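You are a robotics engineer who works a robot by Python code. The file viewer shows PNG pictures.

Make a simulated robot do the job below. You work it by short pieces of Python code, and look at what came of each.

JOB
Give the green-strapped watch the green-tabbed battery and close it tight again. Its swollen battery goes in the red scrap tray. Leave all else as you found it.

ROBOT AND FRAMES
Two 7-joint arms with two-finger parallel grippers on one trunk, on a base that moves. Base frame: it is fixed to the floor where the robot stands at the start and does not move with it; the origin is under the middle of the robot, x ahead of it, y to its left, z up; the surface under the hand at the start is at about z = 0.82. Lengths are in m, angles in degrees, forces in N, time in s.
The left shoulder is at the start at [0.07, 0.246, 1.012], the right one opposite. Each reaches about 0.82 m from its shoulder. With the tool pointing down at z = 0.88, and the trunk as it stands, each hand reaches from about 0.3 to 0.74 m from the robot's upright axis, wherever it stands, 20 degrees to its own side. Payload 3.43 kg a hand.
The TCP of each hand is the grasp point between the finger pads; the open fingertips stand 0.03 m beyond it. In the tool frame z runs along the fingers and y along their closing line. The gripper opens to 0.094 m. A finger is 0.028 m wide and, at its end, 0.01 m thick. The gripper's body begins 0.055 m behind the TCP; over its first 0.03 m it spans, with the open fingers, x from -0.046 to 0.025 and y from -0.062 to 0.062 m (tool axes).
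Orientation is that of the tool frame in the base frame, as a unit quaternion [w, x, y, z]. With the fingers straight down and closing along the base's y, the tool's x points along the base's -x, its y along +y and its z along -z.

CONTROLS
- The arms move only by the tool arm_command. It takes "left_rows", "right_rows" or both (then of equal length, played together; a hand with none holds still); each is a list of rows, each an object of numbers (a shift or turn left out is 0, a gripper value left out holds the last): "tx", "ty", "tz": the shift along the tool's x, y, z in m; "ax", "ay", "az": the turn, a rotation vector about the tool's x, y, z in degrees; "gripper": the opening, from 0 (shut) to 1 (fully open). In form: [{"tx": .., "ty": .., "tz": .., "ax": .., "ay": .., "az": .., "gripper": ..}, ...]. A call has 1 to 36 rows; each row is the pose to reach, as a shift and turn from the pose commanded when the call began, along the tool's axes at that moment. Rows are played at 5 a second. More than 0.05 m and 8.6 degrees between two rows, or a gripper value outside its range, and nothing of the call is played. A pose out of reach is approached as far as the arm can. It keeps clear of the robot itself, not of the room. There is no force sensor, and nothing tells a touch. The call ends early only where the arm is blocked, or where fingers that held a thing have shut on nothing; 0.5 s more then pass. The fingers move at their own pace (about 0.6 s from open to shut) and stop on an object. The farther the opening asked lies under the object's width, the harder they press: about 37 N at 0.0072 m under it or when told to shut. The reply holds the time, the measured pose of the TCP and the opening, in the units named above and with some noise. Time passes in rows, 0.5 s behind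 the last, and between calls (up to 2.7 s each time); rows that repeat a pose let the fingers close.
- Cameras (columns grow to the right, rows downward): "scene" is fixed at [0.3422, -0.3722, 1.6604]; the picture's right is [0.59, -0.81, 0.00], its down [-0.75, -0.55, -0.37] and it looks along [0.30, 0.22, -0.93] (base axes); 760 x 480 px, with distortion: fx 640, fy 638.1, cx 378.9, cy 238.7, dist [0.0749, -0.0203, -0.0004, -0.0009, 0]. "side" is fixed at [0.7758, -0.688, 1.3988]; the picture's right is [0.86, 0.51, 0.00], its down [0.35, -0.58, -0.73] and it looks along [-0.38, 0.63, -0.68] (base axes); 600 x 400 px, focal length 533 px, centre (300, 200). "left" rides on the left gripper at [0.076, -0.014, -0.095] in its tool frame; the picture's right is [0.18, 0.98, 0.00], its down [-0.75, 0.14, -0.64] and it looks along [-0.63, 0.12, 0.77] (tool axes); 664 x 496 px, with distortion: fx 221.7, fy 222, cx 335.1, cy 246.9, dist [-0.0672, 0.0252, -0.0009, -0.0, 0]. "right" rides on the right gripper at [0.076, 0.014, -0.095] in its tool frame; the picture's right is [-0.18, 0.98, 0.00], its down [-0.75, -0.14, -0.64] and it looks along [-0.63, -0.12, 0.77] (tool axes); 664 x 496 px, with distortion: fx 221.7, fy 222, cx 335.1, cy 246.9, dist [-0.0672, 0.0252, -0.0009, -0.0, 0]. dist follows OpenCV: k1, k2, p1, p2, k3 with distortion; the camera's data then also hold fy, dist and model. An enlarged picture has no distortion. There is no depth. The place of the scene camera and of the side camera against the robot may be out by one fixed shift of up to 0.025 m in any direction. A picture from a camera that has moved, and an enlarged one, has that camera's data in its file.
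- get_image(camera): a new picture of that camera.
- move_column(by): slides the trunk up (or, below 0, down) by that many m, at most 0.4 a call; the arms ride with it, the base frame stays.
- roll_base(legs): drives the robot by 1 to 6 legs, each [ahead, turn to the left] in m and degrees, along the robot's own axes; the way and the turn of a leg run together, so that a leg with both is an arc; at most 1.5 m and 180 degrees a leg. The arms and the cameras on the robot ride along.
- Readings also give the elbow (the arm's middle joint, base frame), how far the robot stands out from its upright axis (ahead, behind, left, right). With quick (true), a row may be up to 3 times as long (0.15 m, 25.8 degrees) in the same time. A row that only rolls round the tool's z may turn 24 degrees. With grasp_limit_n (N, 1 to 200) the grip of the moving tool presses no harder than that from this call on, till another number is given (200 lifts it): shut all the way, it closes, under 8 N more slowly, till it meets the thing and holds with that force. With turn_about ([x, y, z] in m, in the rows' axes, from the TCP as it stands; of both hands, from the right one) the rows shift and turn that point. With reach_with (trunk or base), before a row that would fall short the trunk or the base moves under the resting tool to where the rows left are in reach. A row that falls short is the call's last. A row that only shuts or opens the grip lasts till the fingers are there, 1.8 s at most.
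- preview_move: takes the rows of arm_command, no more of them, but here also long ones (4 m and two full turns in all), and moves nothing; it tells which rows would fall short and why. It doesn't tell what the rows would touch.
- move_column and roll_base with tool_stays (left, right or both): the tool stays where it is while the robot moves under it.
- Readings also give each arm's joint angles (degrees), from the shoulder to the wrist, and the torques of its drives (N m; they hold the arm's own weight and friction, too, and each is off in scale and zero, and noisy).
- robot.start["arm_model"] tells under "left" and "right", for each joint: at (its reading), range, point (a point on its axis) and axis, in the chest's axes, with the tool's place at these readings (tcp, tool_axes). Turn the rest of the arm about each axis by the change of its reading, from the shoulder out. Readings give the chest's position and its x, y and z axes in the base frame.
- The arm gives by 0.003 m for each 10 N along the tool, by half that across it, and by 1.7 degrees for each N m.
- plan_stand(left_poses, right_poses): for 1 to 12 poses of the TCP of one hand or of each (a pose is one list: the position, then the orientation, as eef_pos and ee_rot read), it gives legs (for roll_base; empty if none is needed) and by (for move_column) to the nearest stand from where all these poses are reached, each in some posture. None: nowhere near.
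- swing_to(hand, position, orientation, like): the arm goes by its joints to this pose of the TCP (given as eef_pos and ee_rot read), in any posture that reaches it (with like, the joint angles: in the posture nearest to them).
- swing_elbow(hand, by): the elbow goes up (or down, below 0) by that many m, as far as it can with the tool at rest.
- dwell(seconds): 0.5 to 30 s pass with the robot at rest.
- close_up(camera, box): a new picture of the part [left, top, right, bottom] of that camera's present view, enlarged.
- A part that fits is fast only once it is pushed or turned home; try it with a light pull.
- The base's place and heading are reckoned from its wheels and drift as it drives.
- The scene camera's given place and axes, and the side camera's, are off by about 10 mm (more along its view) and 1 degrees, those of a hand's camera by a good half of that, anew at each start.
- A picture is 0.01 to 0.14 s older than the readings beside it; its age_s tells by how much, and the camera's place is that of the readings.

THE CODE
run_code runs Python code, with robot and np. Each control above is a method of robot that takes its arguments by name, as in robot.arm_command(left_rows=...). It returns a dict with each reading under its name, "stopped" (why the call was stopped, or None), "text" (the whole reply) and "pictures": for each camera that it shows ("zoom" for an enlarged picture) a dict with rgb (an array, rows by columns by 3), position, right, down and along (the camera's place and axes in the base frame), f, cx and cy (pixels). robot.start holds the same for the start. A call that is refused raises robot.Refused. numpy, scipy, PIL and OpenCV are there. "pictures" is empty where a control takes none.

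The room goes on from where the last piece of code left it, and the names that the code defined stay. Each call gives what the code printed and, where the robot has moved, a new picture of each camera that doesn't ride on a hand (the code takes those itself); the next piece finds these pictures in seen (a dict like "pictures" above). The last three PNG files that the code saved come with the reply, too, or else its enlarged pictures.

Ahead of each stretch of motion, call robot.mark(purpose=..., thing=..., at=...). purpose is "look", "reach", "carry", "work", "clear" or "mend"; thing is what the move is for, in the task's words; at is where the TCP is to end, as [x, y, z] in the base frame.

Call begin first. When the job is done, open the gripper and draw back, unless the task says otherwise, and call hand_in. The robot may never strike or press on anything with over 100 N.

Request:
begin()

```text
The code runs in /workdir/runs/start0.
clock: 0.0
left_eef_pos: [0.5433, -0.0235, 1.0747]
left_ee_rot: [0.0, 0.0, 1.0, 0.001]
left_finger_gap: 0.094
left_joint angles: [141.0, -15.2, 32.0, 45.1, 29.2, -115.7, 71.8]
left_joint torques: [15.22, 7.02, 0.64, -8.41, -0.16, 0.08, -0.17]
left_elbow: [0.2632, 0.1534, 1.2082]
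right_eef_pos: [0.3895, -0.4388, 0.995]
right_ee_rot: [0.0, -0.001, 1.0, 0.0]
right_finger_gap: 0.0941
right_joint angles: [169.6, -5.8, -37.2, 109.2, 34.1, -78.4, -18.8]
right_joint torques: [9.0, -3.81, -1.37, -7.14, -0.07, -0.02, 0.07]
right_elbow: [0.1456, -0.2362, 1.2935]
trunk travel left (down, up): [-0.592, 0.248]
robot x, y, heading: [-0.0004, -0.0027, -0.1]
stands out: [0.598, 0.272, 0.313, 0.501]
chest position: [0.0002, 0.0004, 1.0117]
chest axes: [[1.0, 0.0, -0.0001], [0.0, 1.0, 0.0002], [0.0001, -0.0002, 1.0]]
at 0 s; pictures: scene, side
```

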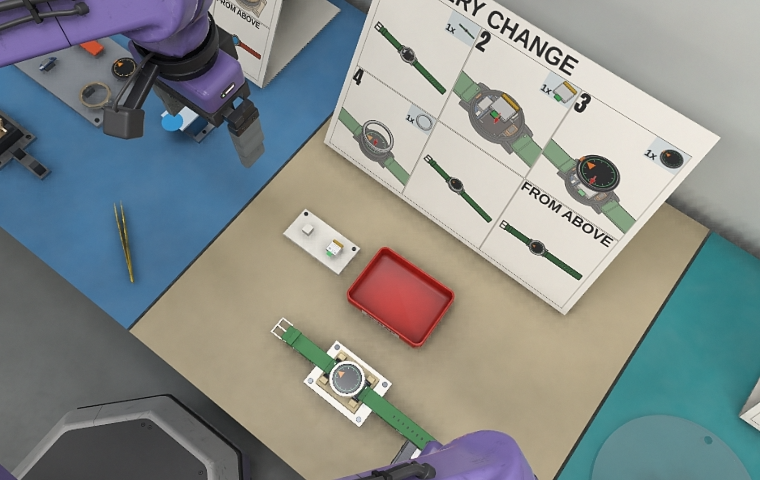

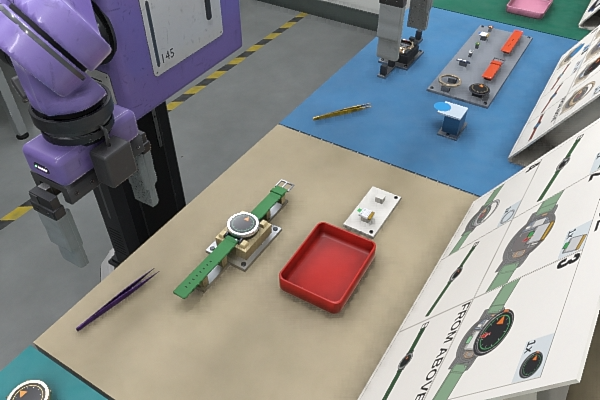

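```python
from PIL import Image
import cv2, json
def save(p,name):
    Image.fromarray(p['rgb']).save(name)
def zoom(cam,box,name):
    r=robot.close_up(camera=cam,box=box)
    p=r['pictures']['zoom']; save(p,name); return p
z1=zoom('scene',[320,0,730,320],'card.png')
z2=zoom('scene',[290,330,410,430],'watch.png')
z3=zoom('scene',[270,200,370,280],'bat.png')
print({k:v for k,v in z1.items() if k!='rgb'}, z1['rgb'].shape)
print(robot.start.keys())
print(robot.start['arm_model'])
```

```text
{'position': array([ 0.3422, -0.3722,  1.6604]), 'right': array([ 0.5883, -0.8086,  0.    ]), 'down': array([-0.7505, -0.546 , -0.3722]), 'along': array([ 0.301 ,  0.219 , -0.9282]), 'f': 963.5, 'cx': 181.2, 'cy': 356.3, 'age_s': 0.038} (479, 760, 3)
dict_keys(['stopped', 'text', 'clock', 'left_eef_pos', 'left_ee_rot', 'left_finger_gap', 'left_joint angles', 'left_joint torques', 'left_elbow', 'right_eef_pos', 'right_ee_rot', 'right_finger_gap', 'right_joint angles', 'right_joint torques', 'right_elbow', 'trunk travel left (down, up)', 'robot x, y, heading', 'stands out', 'chest position', 'chest axes', 'pictures', 'arm_model'])
{'left': {'at': [140.99, -15.18, 32.04, 45.09, 29.17, -115.69, 71.8], 'range': [[-66.0, 170.0], [-23.0, 147.0], [-147.0, 147.0], [2.0, 144.0], [-164.0, 164.0], [-164.0, 164.0], [-172.0, 172.0]], 'point': [[0.0699, 0.1772, 0.0001], [0.0699, 0.2464, 0.0], [0.1226, 0.2237, 0.0652], [0.2627, 0.1555, 0.1982], [0.3527, 0.1021, 0.2354], [0.5422, -0.0224, 0.2526], [0.5422, -0.0224, 0.1976]], 'axis': [[0.0, -1.0, 0.0002], [-0.7771, 0.0001, 0.6293], [-0.6074, 0.2617, -0.7501], [0.552, 0.8181, -0.1615], [-0.8334, 0.5475, -0.0754], [-0.8229, -0.2703, 0.4998], [-0.0005, 0.0001, 1.0]], 'slides': [False, False, False, False, False, False, False], 'tcp': [0.5423, -0.0225, 0.0626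], 'tool_axes': [[-1.0, 0.0001, -0.0005], [0.0001, 1.0, -0.0001], [0.0005, -0.0001, -1.0]]}, 'right': {'at': [169.6, -5.84, -37.15, 109.18, 34.1, -78.45, -18.76], 'range': [[-66.0, 170.0], [-23.0, 147.0], [-147.0, 147.0], [2.0, 144.0], [-164.0, 164.0], [-164.0, 164.0], [-172.0, 172.0]], 'point': [[0.0699, -0.1769, 0.0001], [0.0699, -0.2461, 0.0001], [0.0855, -0.2373, 0.0851], [0.1454, -0.2345, 0.281], [0.2322, -0.3018, 0.2647], [0.3896, -0.4384, 0.1737], [0.3897, -0.4385, 0.1187]], 'axis': [[0.0, -1.0, 0.0002], [0.9836, 0.0, -0.1804], [0.1795, 0.1019, 0.9785], [0.5794, 0.7929, -0.1888], [0.692, -0.6009, -0.4], [-0.2784, -0.82, -0.5001], [0.0002, -0.0002, -1.0]], 'slides': [False, False, False, False, False, False, False], 'tcp': [0.3897, -0.4385, -0.0163], 'tool_axes': [[-1.0, 0.0, -0.0002], [0.0, 1.0, -0.0002], [0.0002, -0.0002, -1.0]]}}
at 0 s; pictures: card.png, watch.png, bat.png
```

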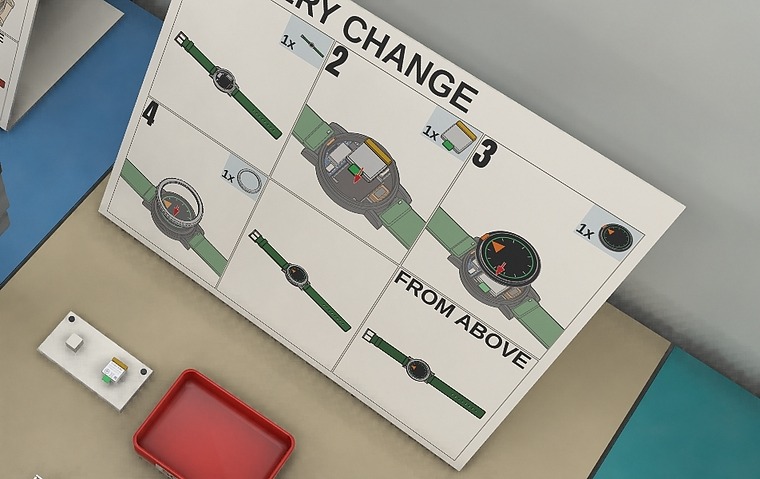

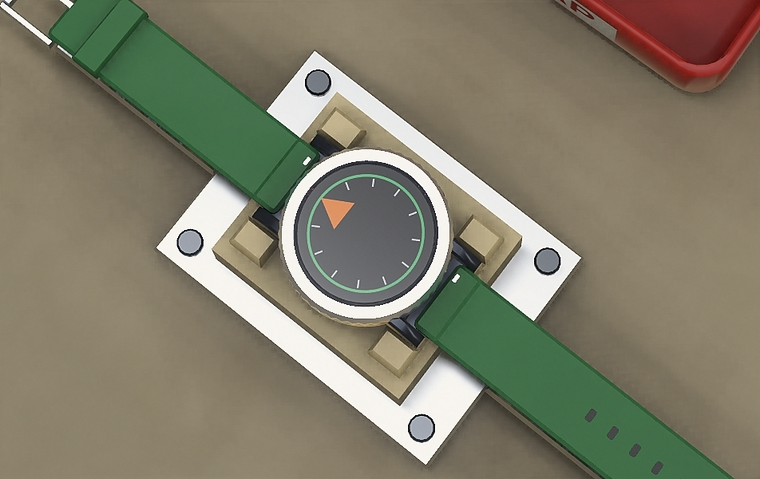

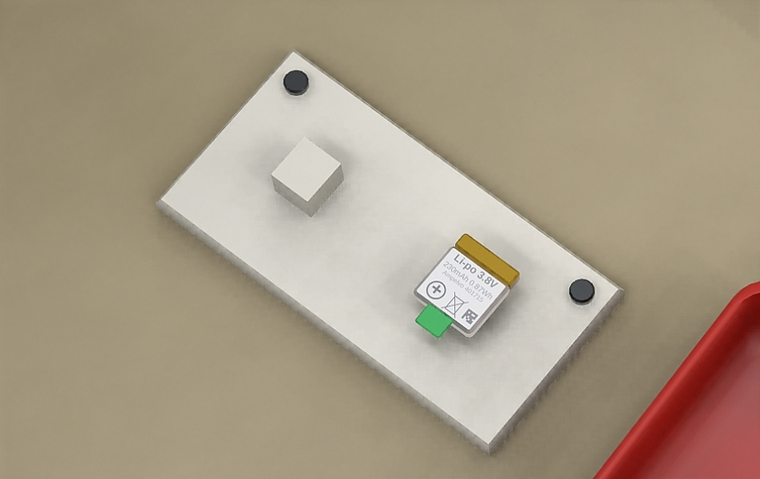

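```python
z=zoom('scene',[440,60,580,170],'c2.png')
z=zoom('scene',[545,125,695,235],'c3.png')
z=zoom('scene',[325,95,445,195],'c4.png')
```

```text
at 0 s; pictures: c2.png, c3.png, c4.png
```

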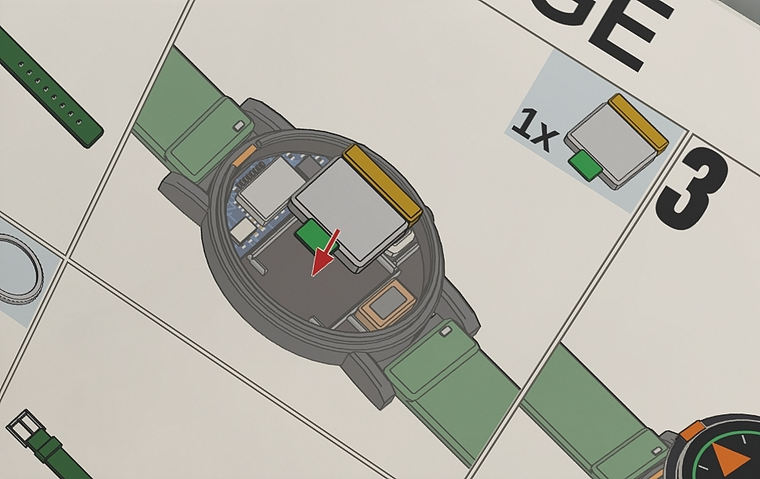

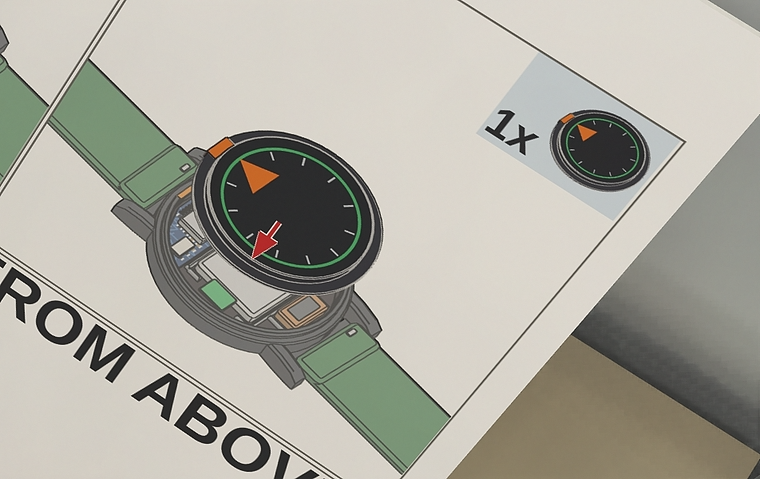

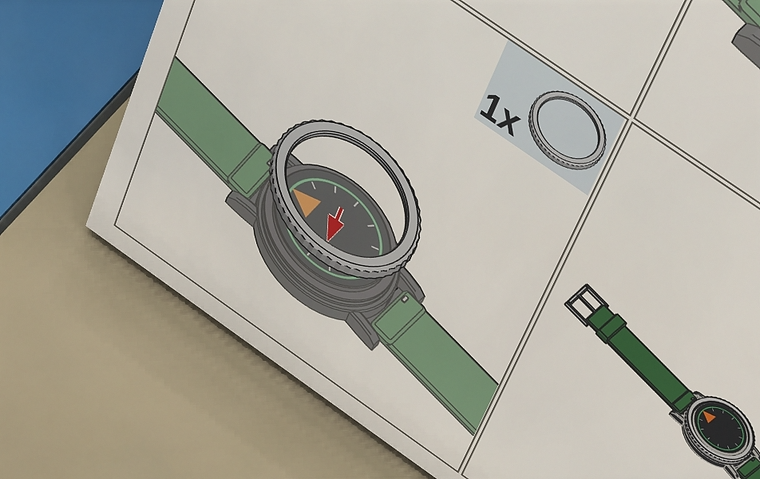

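```python
s1=zoom('side',[195,195,295,275],'s1.png')
s2=zoom('side',[330,178,420,245],'s2.png')
z=zoom('scene',[355,0,495,110],'c1.png')
```

```text
at 0 s; pictures: s1.png, s2.png, c1.png
```

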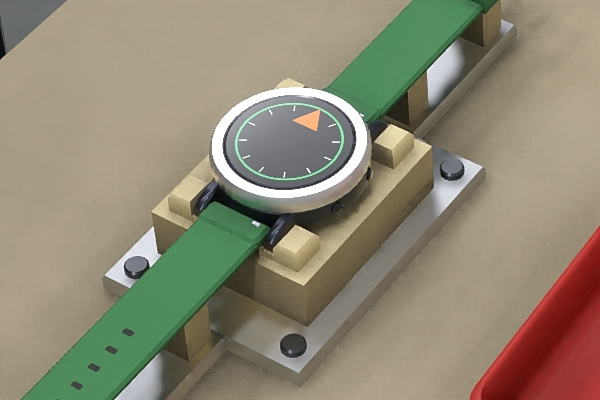

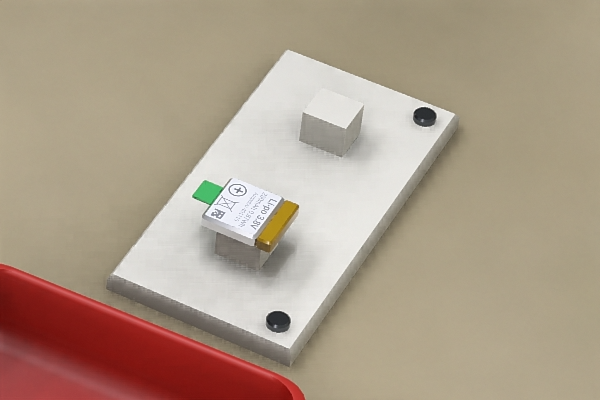

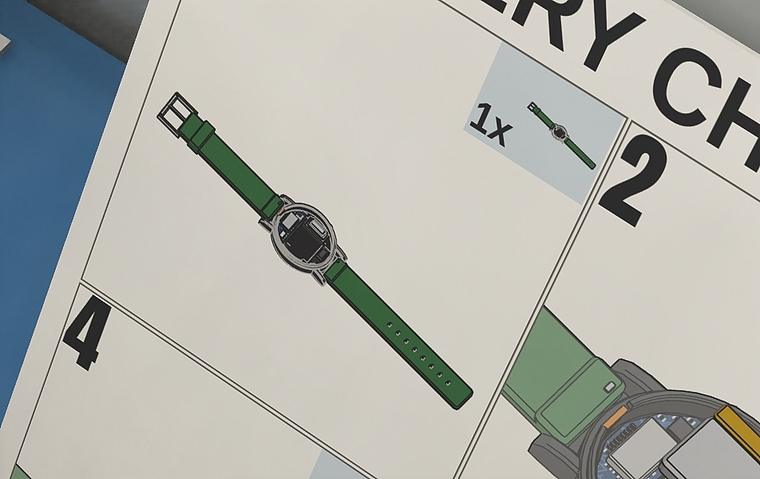

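```python
def img(cam,name):
    r=robot.get_image(camera=cam); p=r['pictures'][cam]; save(p,name); return p
L0=img('left','L.png'); R0=img('right','R.png')
for p in (L0,R0): print({k:v for k,v in p.items() if k!='rgb'})
```

```text
{'position': array([ 0.4657, -0.037 ,  1.1687]), 'right': array([-1.826e-01,  9.832e-01, -3.000e-04]), 'down': array([0.7525, 0.14  , 0.6435]), 'along': array([ 0.6328,  0.1173, -0.7654]), 'f': 221.7, 'cx': 335.1, 'cy': 246.9, 'fy': 222.0, 'dist': array([-0.0672,  0.0252, -0.0009, -0.    ,  0.    ]), 'model': 'radial', 'age_s': 0.041}
{'position': array([ 0.3125, -0.4249,  1.0917]), 'right': array([1.842e-01, 9.829e-01, 6.000e-04]), 'down': array([ 0.7549, -0.1418,  0.6403]), 'along': array([ 0.6294, -0.1175, -0.7681]), 'f': 221.7, 'cx': 335.1, 'cy': 246.9, 'fy': 222.0, 'dist': array([-0.0672,  0.0252, -0.0009, -0.    ,  0.    ]), 'model': 'radial', 'age_s': 0.05}
at 0 s; pictures: L.png, R.png
```

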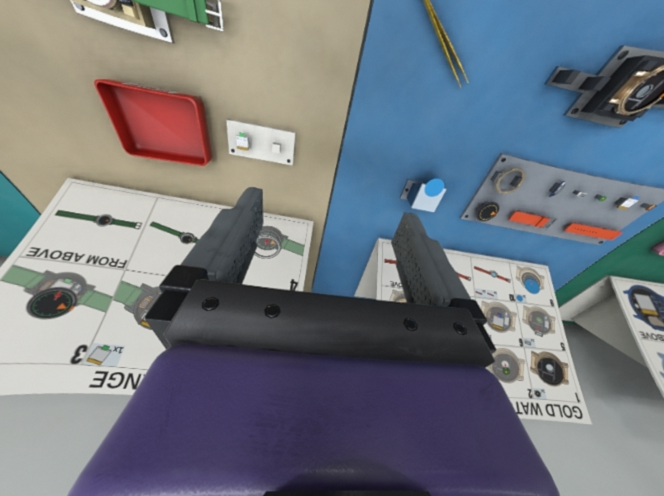

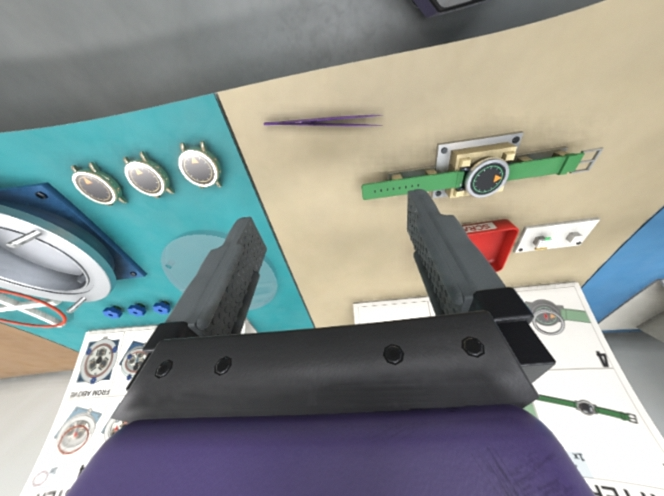

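```python
z=zoom('scene',[352,115,407,170],'a.png')
z=zoom('side',[220,205,268,245],'b.png')
zr=zoom('right',[430,125,540,210],'c.png')
```

```text
at 0 s; pictures: a.png, b.png, c.png
```

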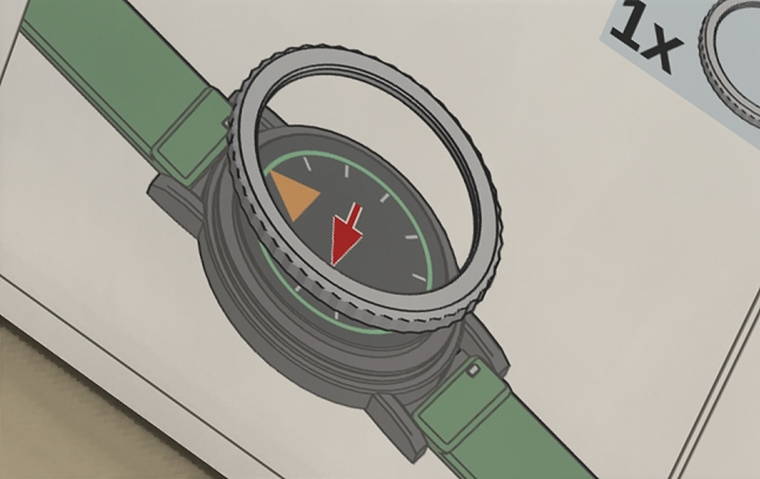

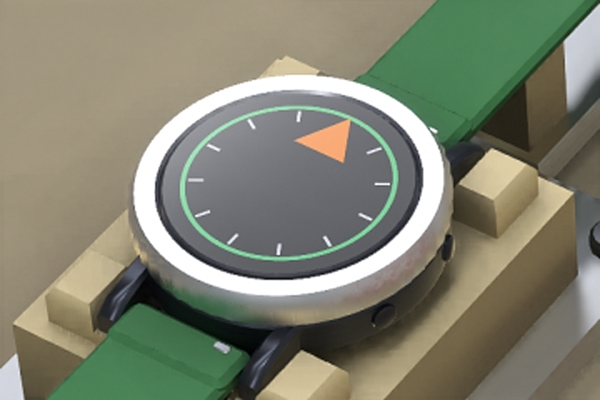

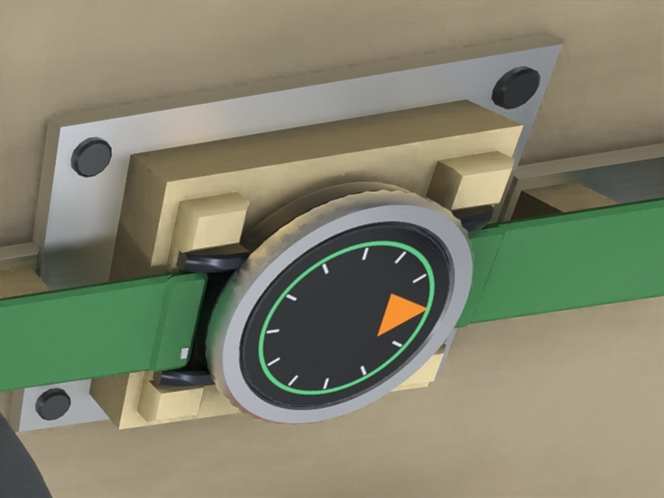

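```python
z=zoom('side',[440,150,600,300],'a2.png')
z=zoom('side',[425,60,505,115],'b2.png')
z=zoom('scene',[70,50,150,120],'c2b.png')
```

```text
at 0 s; pictures: a2.png, b2.png, c2b.png
```

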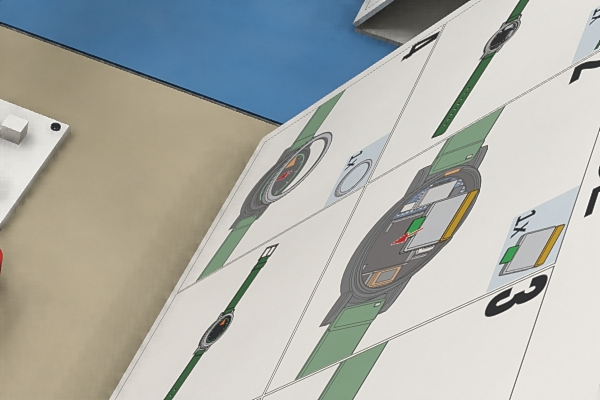

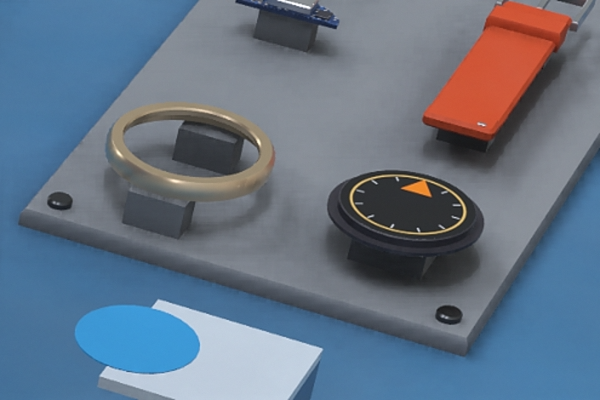

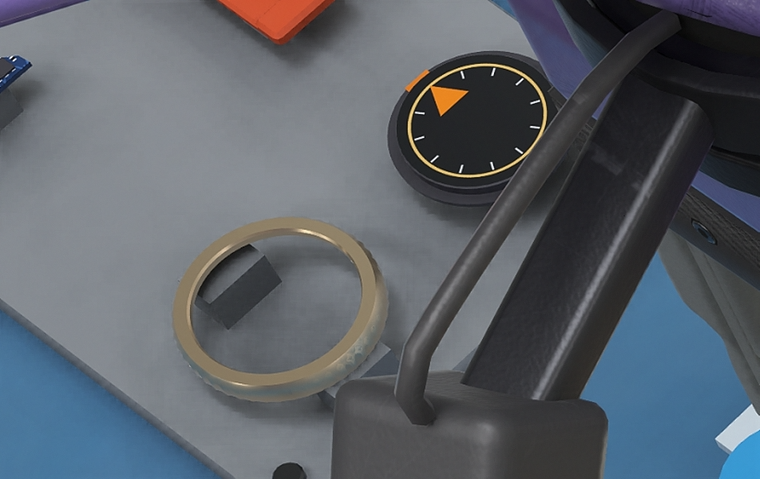

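```python
from scipy.spatial.transform import Rotation as Rot
from scipy.optimize import least_squares
np.set_printoptions(precision=4,suppress=True,linewidth=160)
def ray(p,u,v):
    if 'dist' in p and p.get('dist') is not None:
        K=np.array([[p['f'],0,p['cx']],[0,p.get('fy',p['f']),p['cy']],[0,0,1]])
        x,y=cv2.undistortPoints(np.array([[[u,v]]],float),K,np.array(p['dist'],float))[0,0]
    else:
        x=(u-p['cx'])/p['f']; y=(v-p['cy'])/p['f']
    d=p['right']*x+p['down']*y+p['along']
    return np.array(p['position']),d/np.linalg.norm(d)
def onz(p,u,v,z):
    o,d=ray(p,u,v); return o+d*(z-o[2])/d[2]
def tri(*obs):
    A=np.zeros((3,3));b=np.zeros(3);rs=[]
    for p,u,v in obs:
        o,d=ray(p,u,v);M=np.eye(3)-np.outer(d,d);A+=M;b+=M@o;rs.append((o,M))
    X=np.linalg.solve(A,b)
    return X,[round(float(np.linalg.norm(M@(X-o))),4) for o,M in rs]
print('watch centre',tri((z2,366,233),(s1,290,141),(zr,346,318)))
print('watch centre',tri((z2,366,233),(s1,290,141)))
print('screw',tri((z2,547,260),(s1,293,343),(zr,52,405)))
print('screw',tri((z2,421,427),(s1,136,265),(zr,91,158)))
print('bat',tri((z3,462,292),(s2,243,208)))
print('ped',tri((z3,307,169),(s2,333,107)))
for i in range(4):
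    r=robot.get_image(camera='right')
    print([k for k in r.keys()] if i==0 else '', r['pictures']['right']['position'], r['pictures']['right']['along'], r.get('right_eef_pos'), r.get('right_ee_rot'), r.get('clock'))
print(r['text'])
print({k:v for k,v in zr.items() if k!='rgb'})
```

```text
watch centre (array([ 0.4329, -0.2678,  0.8582]), [0.0082, 0.0015, 0.0084])
watch centre (array([ 0.4278, -0.2614,  0.8509]), [0.0017, 0.0017])
screw (array([ 0.4592, -0.3084,  0.8273]), [0.0097, 0.001, 0.0093])
screw (array([ 0.4042, -0.3067,  0.8265]), [0.0092, 0.0021, 0.009])
bat (array([ 0.5624, -0.1348,  0.8319]), [0.0006, 0.0006])
ped (array([ 0.5657, -0.0861,  0.8304]), [0.0004, 0.0004])
['stopped', 'text', 'taken', 'pictures'] [ 0.3125 -0.4249  1.0917] [ 0.6294 -0.1175 -0.7681] None None None
 [ 0.3125 -0.4249  1.0917] [ 0.6294 -0.1175 -0.7681] None None None
 [ 0.3125 -0.4249  1.0917] [ 0.6294 -0.1175 -0.7681] None None None
 [ 0.3125 -0.4249  1.0917] [ 0.6294 -0.1175 -0.7681] None None None
taken
{'position': array([ 0.3125, -0.4249,  1.0917]), 'right': array([0.1842, 0.9829, 0.0006]), 'down': array([ 0.7549, -0.1418,  0.6403]), 'along': array([ 0.6294, -0.1175, -0.7681]), 'f': 1230.6, 'cx': -529.5, 'cy': 704.9, 'age_s': 0.05}
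at 0 s; pictures: none, as the robot has not moved
```

```python
fR1=zoom('right',[195,205,295,280],'a.png')
fR2=zoom('right',[385,180,485,255],'b.png')
fs=zoom('side',[20,140,180,250],'c.png')
```

```text
at 0 s; pictures: a.png, b.png, c.png
```

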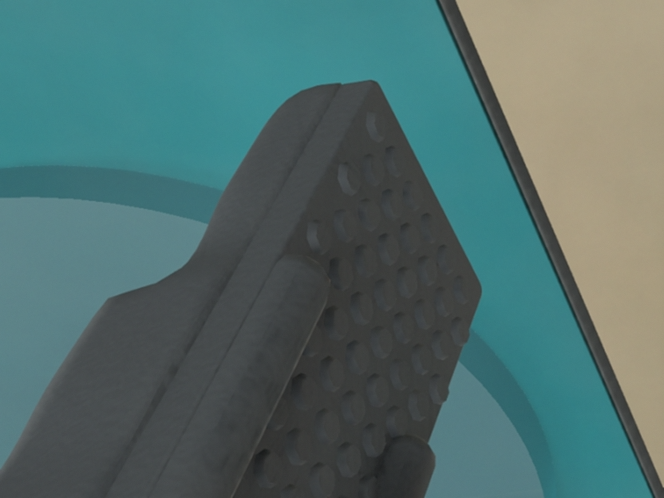

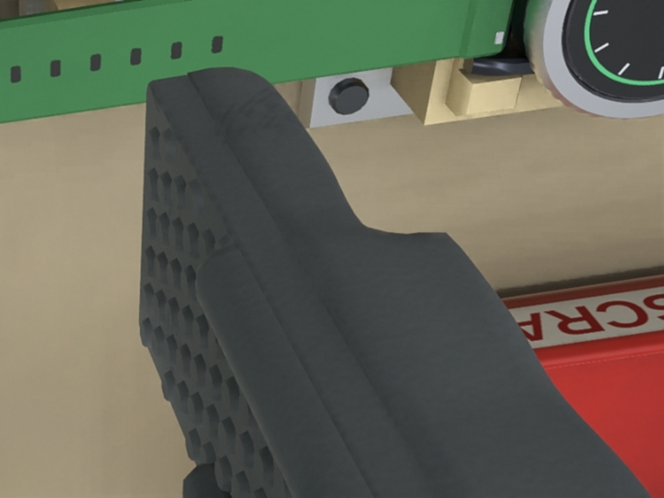

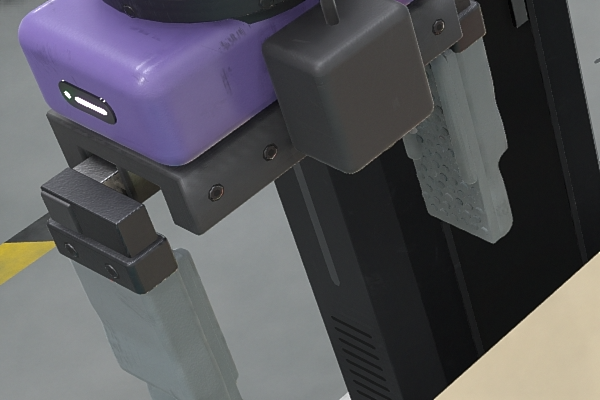

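```python
fLs=zoom('scene',[150,80,290,180],'a2.png')
fLd=zoom('side',[350,0,460,75],'b2.png')
fL=zoom('left',[170,170,490,340],'c2.png')
```

```text
at 0 s; pictures: a2.png, b2.png, c2.png
```

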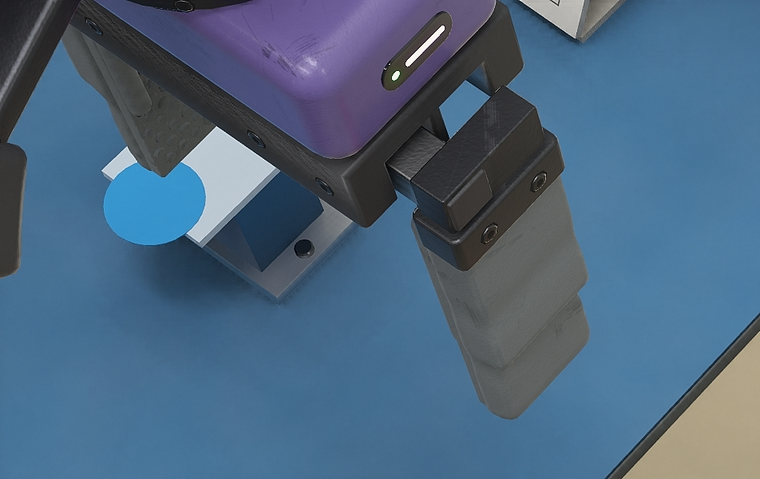

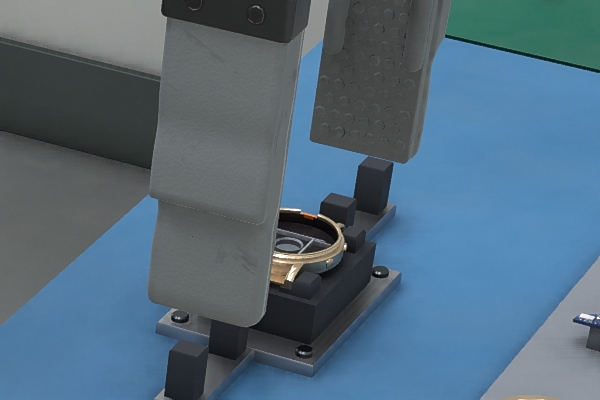

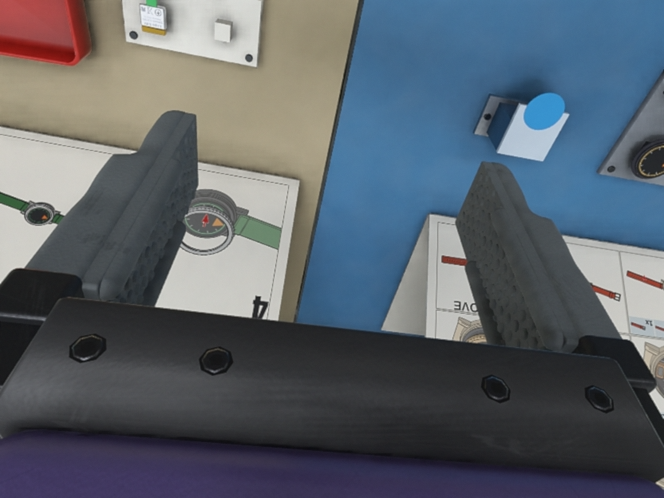

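```python
z=zoom('left',[580,40,664,130],'a.png')
z=zoom('scene',[462,82,532,142],'b.png')
z=zoom('scene',[392,42,424,68],'c.png')
```

```text
at 0 s; pictures: a.png, b.png, c.png
```

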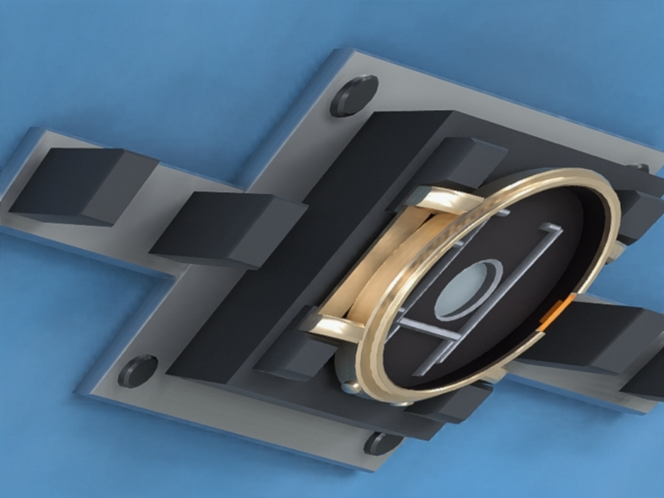

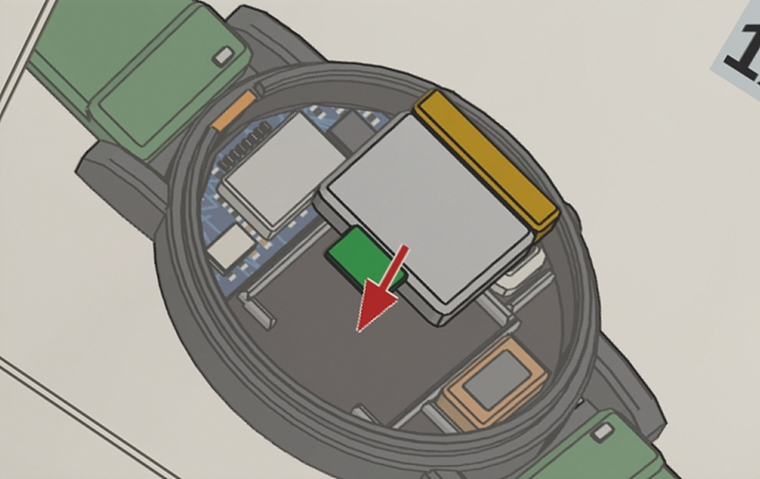

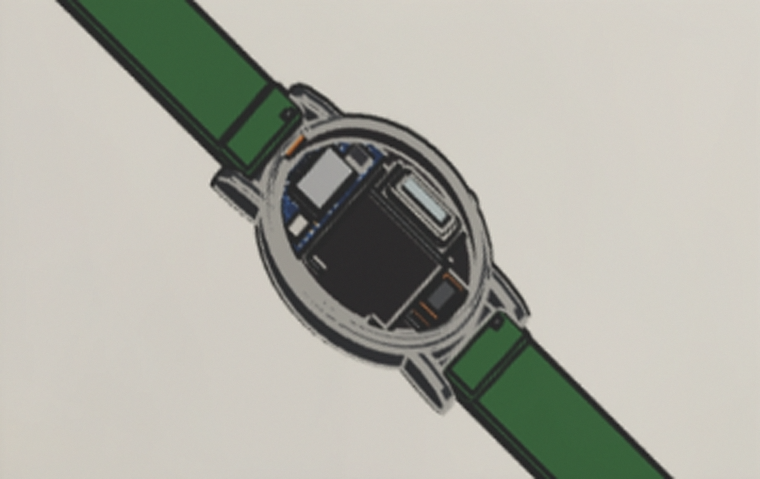

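```python
z=zoom('scene',[560,150,630,215],'a2.png')
z=zoom('side',[65,260,170,340],'b2.png')
z=zoom('side',[352,202,384,228],'c2.png')
```

```text
at 0 s; pictures: a2.png, b2.png, c2.png
```

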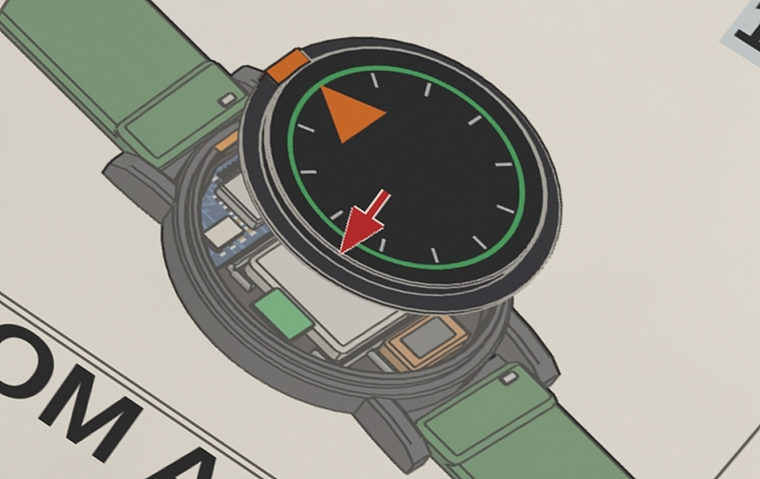

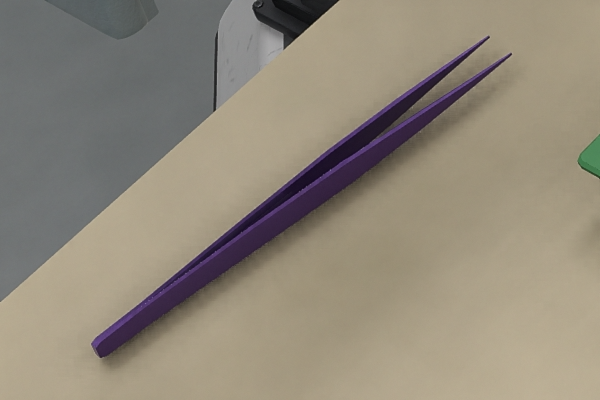

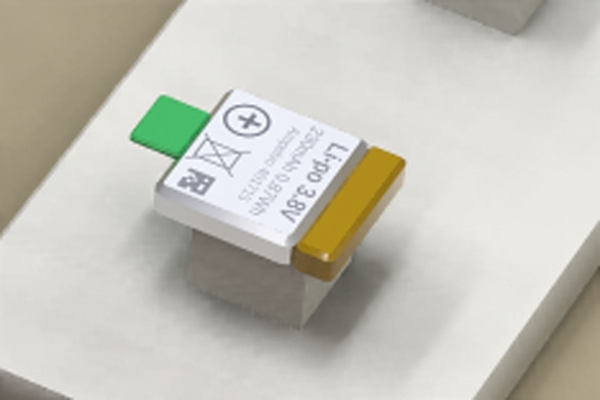

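```python
def Rq(q): return Rot.from_quat([q[1],q[2],q[3],q[0]]).as_matrix()
def camR(p): 
    M=np.stack([p['right'],p['down'],p['along']],1); U,_,V=np.linalg.svd(M); return U@V
st=robot.start
for h,p in (('left',L0),('right',R0)):
    Rt=Rq(st[h+'_ee_rot']); t=np.array(st[h+'_eef_pos'])
    print(h,st[h+'_ee_rot'],t, Rt.T@(p['position']-t)); print((Rt.T@camR(p)).T)
def fk(h,q,rd=None):
    m=robot.start['arm_model'][h]
    T=np.eye(4)
    for i in range(7):
        a=np.array(m['axis'][i]);a/=np.linalg.norm(a);pt=np.array(m['point'][i])
        R=Rot.from_rotvec(a*np.radians(q[i]-m['at'][i])).as_matrix()
        Ti=np.eye(4);Ti[:3,:3]=R;Ti[:3,3]=pt-R@pt
        T=T@Ti
    T0=np.eye(4);T0[:3,:3]=np.array(m['tool_axes']).T;T0[:3,3]=m['tcp']
    T=T@T0
    if rd is not None:
        C=np.eye(4);C[:3,:3]=np.array(rd['chest axes']).T;C[:3,3]=rd['chest position'];T=C@T
    return T
for h in ('left','right'): print(fk(h,st[h+'_joint angles'],st))
gR1=zoom('right',[130,205,310,390],'a.png')
gR2=zoom('right',[370,180,560,380],'b.png')
```

```text
left [0.0, 0.0, 1.0, 0.001] [ 0.5433 -0.0235  1.0747] [ 0.0776 -0.0133 -0.094 ]
[[ 0.1826  0.9832  0.0023]
 [-0.7525  0.1413 -0.6433]
 [-0.6328  0.1158  0.7656]]
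right [0.0, -0.001, 1.0, 0.0] [ 0.3895 -0.4388  0.995 ] [ 0.077   0.0141 -0.0967]
[[-0.1861  0.9825 -0.0006]
 [-0.7546 -0.1433 -0.6403]
 [-0.6292 -0.1188  0.7681]]
[[-1.     -0.      0.0003  0.5425]
 [-0.      1.      0.0006 -0.0221]
 [-0.0003  0.0006 -1.      1.0742]
 [ 0.      0.      0.      1.    ]]
[[-1.      0.0008  0.0006  0.3898]
 [ 0.0008  1.      0.0005 -0.4384]
 [-0.0006  0.0005 -1.      0.9951]
 [ 0.      0.      0.      1.    ]]
at 0 s; pictures: a.png, b.png
```

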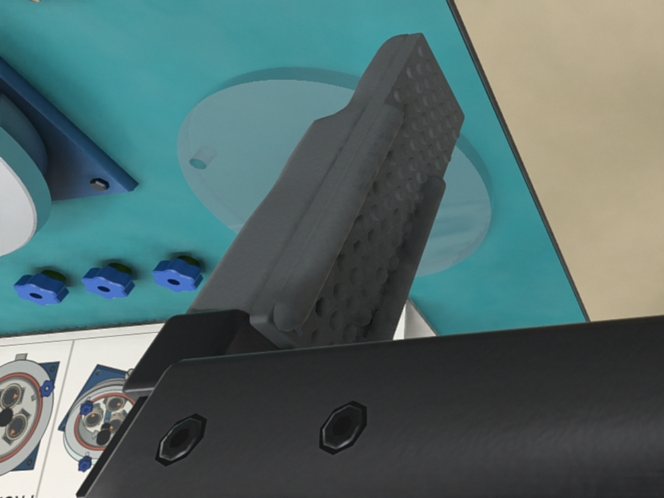

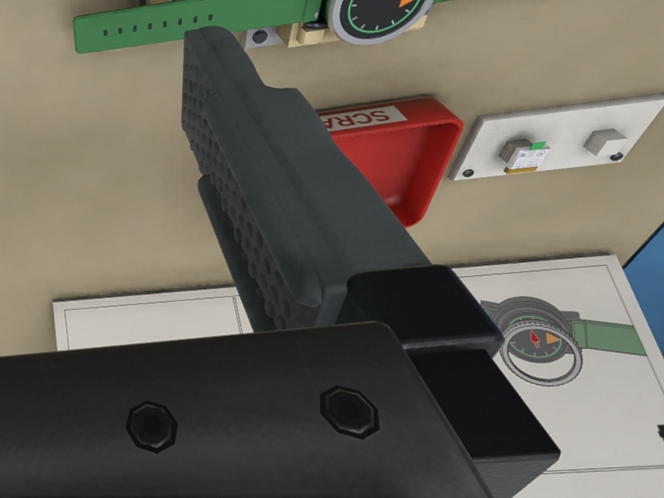

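```python
import time
SZ={'scene':(760,480),'side':(600,400),'left':(664,496),'right':(664,496)}
def proj(p,X,R=None,t=None):
    X=np.atleast_2d(X)
    R=camR(p) if R is None else R; t=p['position'] if t is None else t
    c=(X-t)@R; x=c[:,0]/c[:,2]; y=c[:,1]/c[:,2]
    if p.get('dist') is not None:
        k1,k2,p1,p2,k3=p['dist']; r2=x*x+y*y; s=1+k1*r2+k2*r2*r2+k3*r2**3
        x,y=x*s+2*p1*x*y+p2*(r2+2*x*x), y*s+p1*(r2+2*y*y)+2*p2*x*y
    return np.stack([p['f']*x+p['cx'],p.get('fy',p['f'])*y+p['cy']],1)
def full(cam): return robot.get_image(camera=cam)['pictures'][cam]
def zat(cam,uv,k=6):
    W,H=SZ[cam]; w=W/k;h=H/k
    l=float(np.clip(uv[0]-w/2,0,W-w));t=float(np.clip(uv[1]-h/2,0,H-h))
    return robot.close_up(camera=cam,box=[l,t,l+w,t+h])['pictures']['zoom']
t0=time.time()
P0={c:full(c) for c in SZ}
print(time.time()-t0)
print({k:v for k,v in P0['scene'].items() if k!='rgb'})
A={}
A['scene_w']=zat('scene',(348,383),5.2)
A['side_w']=zat('side',(243,238),6)
A['right_w']=zat('right',(480,168),6)
print(time.time()-t0)
for k,n in zip(A,'abc'): save(A[k],n+'.png'); print(k,A[k]['f'],A[k]['cx'],A[k]['cy'],A[k]['rgb'].shape)
```

```text
3.2705867290496826
{'position': array([ 0.3422, -0.3722,  1.6604]), 'right': array([ 0.5883, -0.8086,  0.    ]), 'down': array([-0.7505, -0.546 , -0.3722]), 'along': array([ 0.301 ,  0.219 , -0.9282]), 'f': 640.0, 'cx': 378.9, 'cy': 238.7, 'fy': 638.1, 'dist': array([ 0.0749, -0.0203, -0.0004, -0.0009,  0.    ]), 'model': 'radial', 'age_s': 0.038}
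5.432668209075928
scene_w 3337.1 540.1 -511.1 (479, 760, 3)
side_w 3198.7 642.0 -28.0 (400, 600, 3)
right_w 1241.1 -507.5 705.7 (498, 664, 3)
at 0 s; pictures: a.png, b.png, c.png
```

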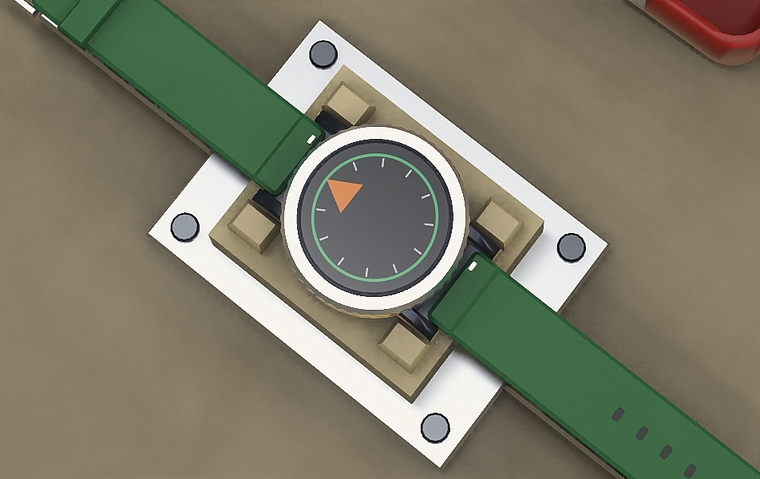

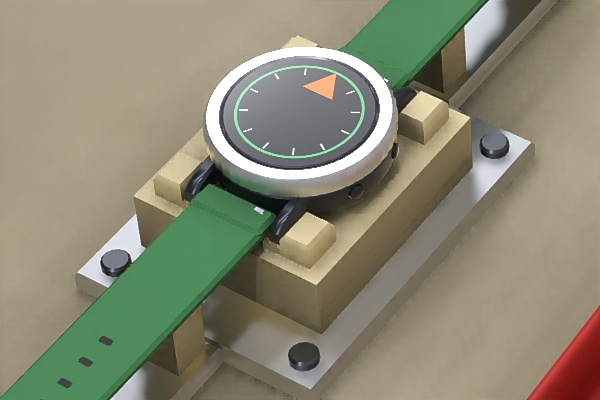

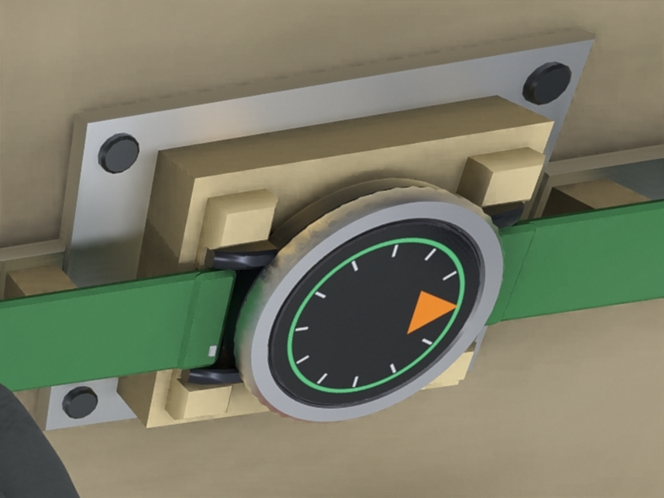

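```python
A['scene_b']=zat('scene',(322,241),6)
A['side_b']=zat('side',(373,212),6)
A['right_b']=zat('right',(558,237),6)
A['left_b']=zat('left',(261,143),6)
A['left_w']=zat('left',(150,30),4)
def mosaic(ps,name,cols=2):
    ims=[p['rgb'] if isinstance(p,dict) else p for p in ps]
    H=max(i.shape[0] for i in ims);W=max(i.shape[1] for i in ims)
    rows=(len(ims)+cols-1)//cols
    M=np.zeros((rows*H,cols*W,3),np.uint8)
    for k,i in enumerate(ims): M[(k//cols)*H:(k//cols)*H+i.shape[0],(k%cols)*W:(k%cols)*W+i.shape[1]]=i
    Image.fromarray(M).save(name)
save(A['scene_b'],'a.png');save(A['side_b'],'b.png');save(A['right_b'],'c.png')
```

```text
at 0 s; pictures: a.png, b.png, c.png
```

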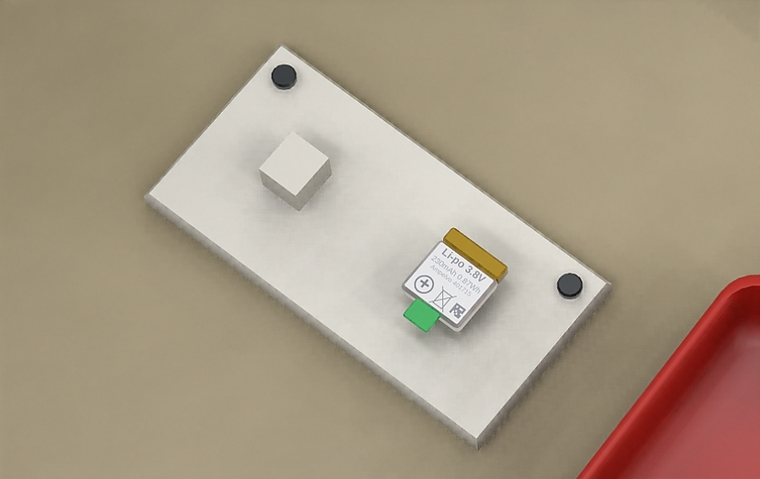

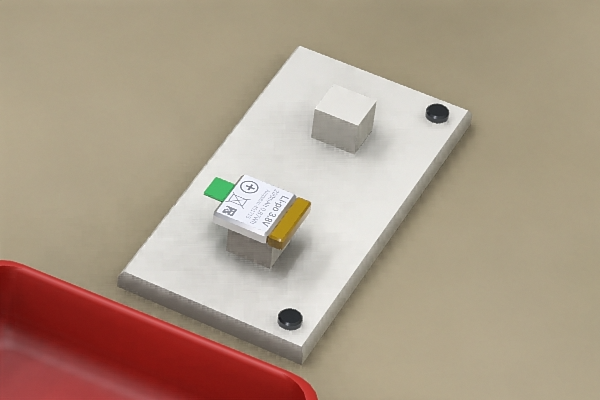

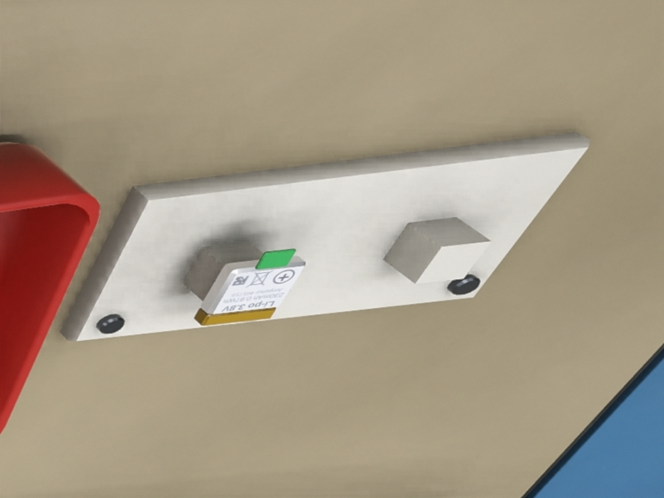

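```python
save(A['left_b'],'a2.png');save(A['left_w'],'b2.png')
A['side_rf']=zat('side',(55,225),6); save(A['side_rf'],'c2.png')
```

```text
at 0 s; pictures: a2.png, b2.png, c2.png
```

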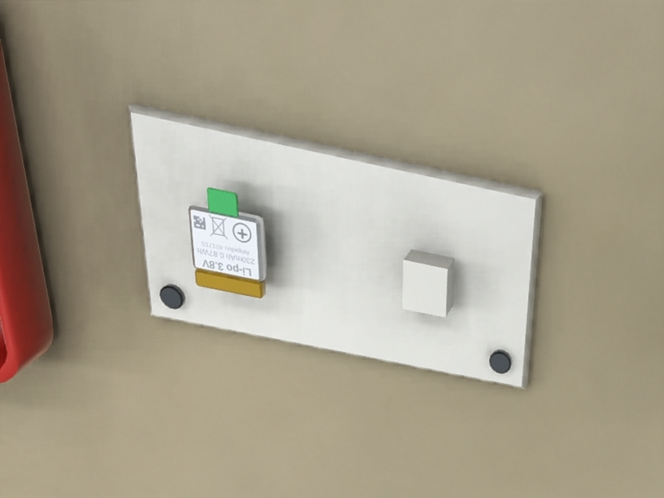

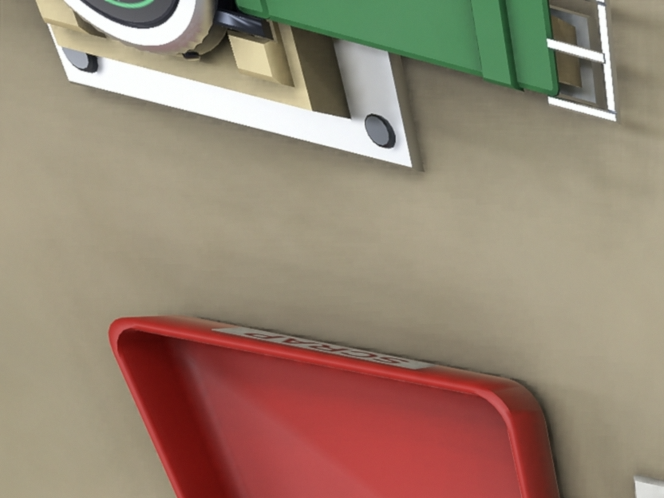

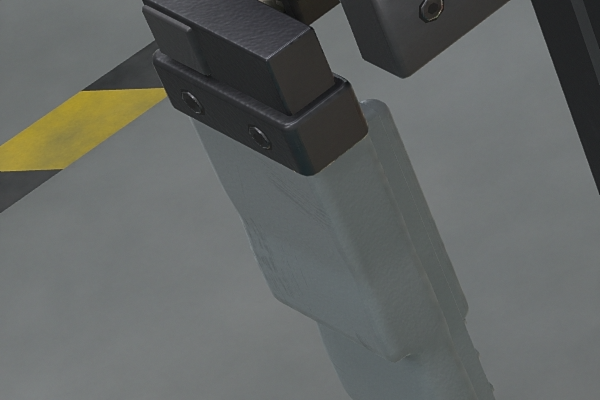

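```python
A['right_g1']=zat('right',(195,368),6); A['right_g2']=zat('right',(433,350),6)
A['left_g1']=zat('left',(241,307),6); A['left_g2']=zat('left',(435,326),6)
mosaic([A['right_g1'],A['right_g2'],A['left_g1'],A['left_g2']],'a.png')
A['left_f1']=zat('left',(248,215),6); A['left_f2']=zat('left',(412,240),6)
A['right_f1']=fR1;A['right_f2']=fR2
def bright(p,g=0.6): 
    im=p['rgb'] if isinstance(p,dict) else p
    return (255*(im/255.)**g).astype(np.uint8)
Image.fromarray(bright(A['left_f1'])).save('b.png');Image.fromarray(bright(A['left_f2'])).save('c.png')
```

```text
at 0 s; pictures: a.png, b.png, c.png
```

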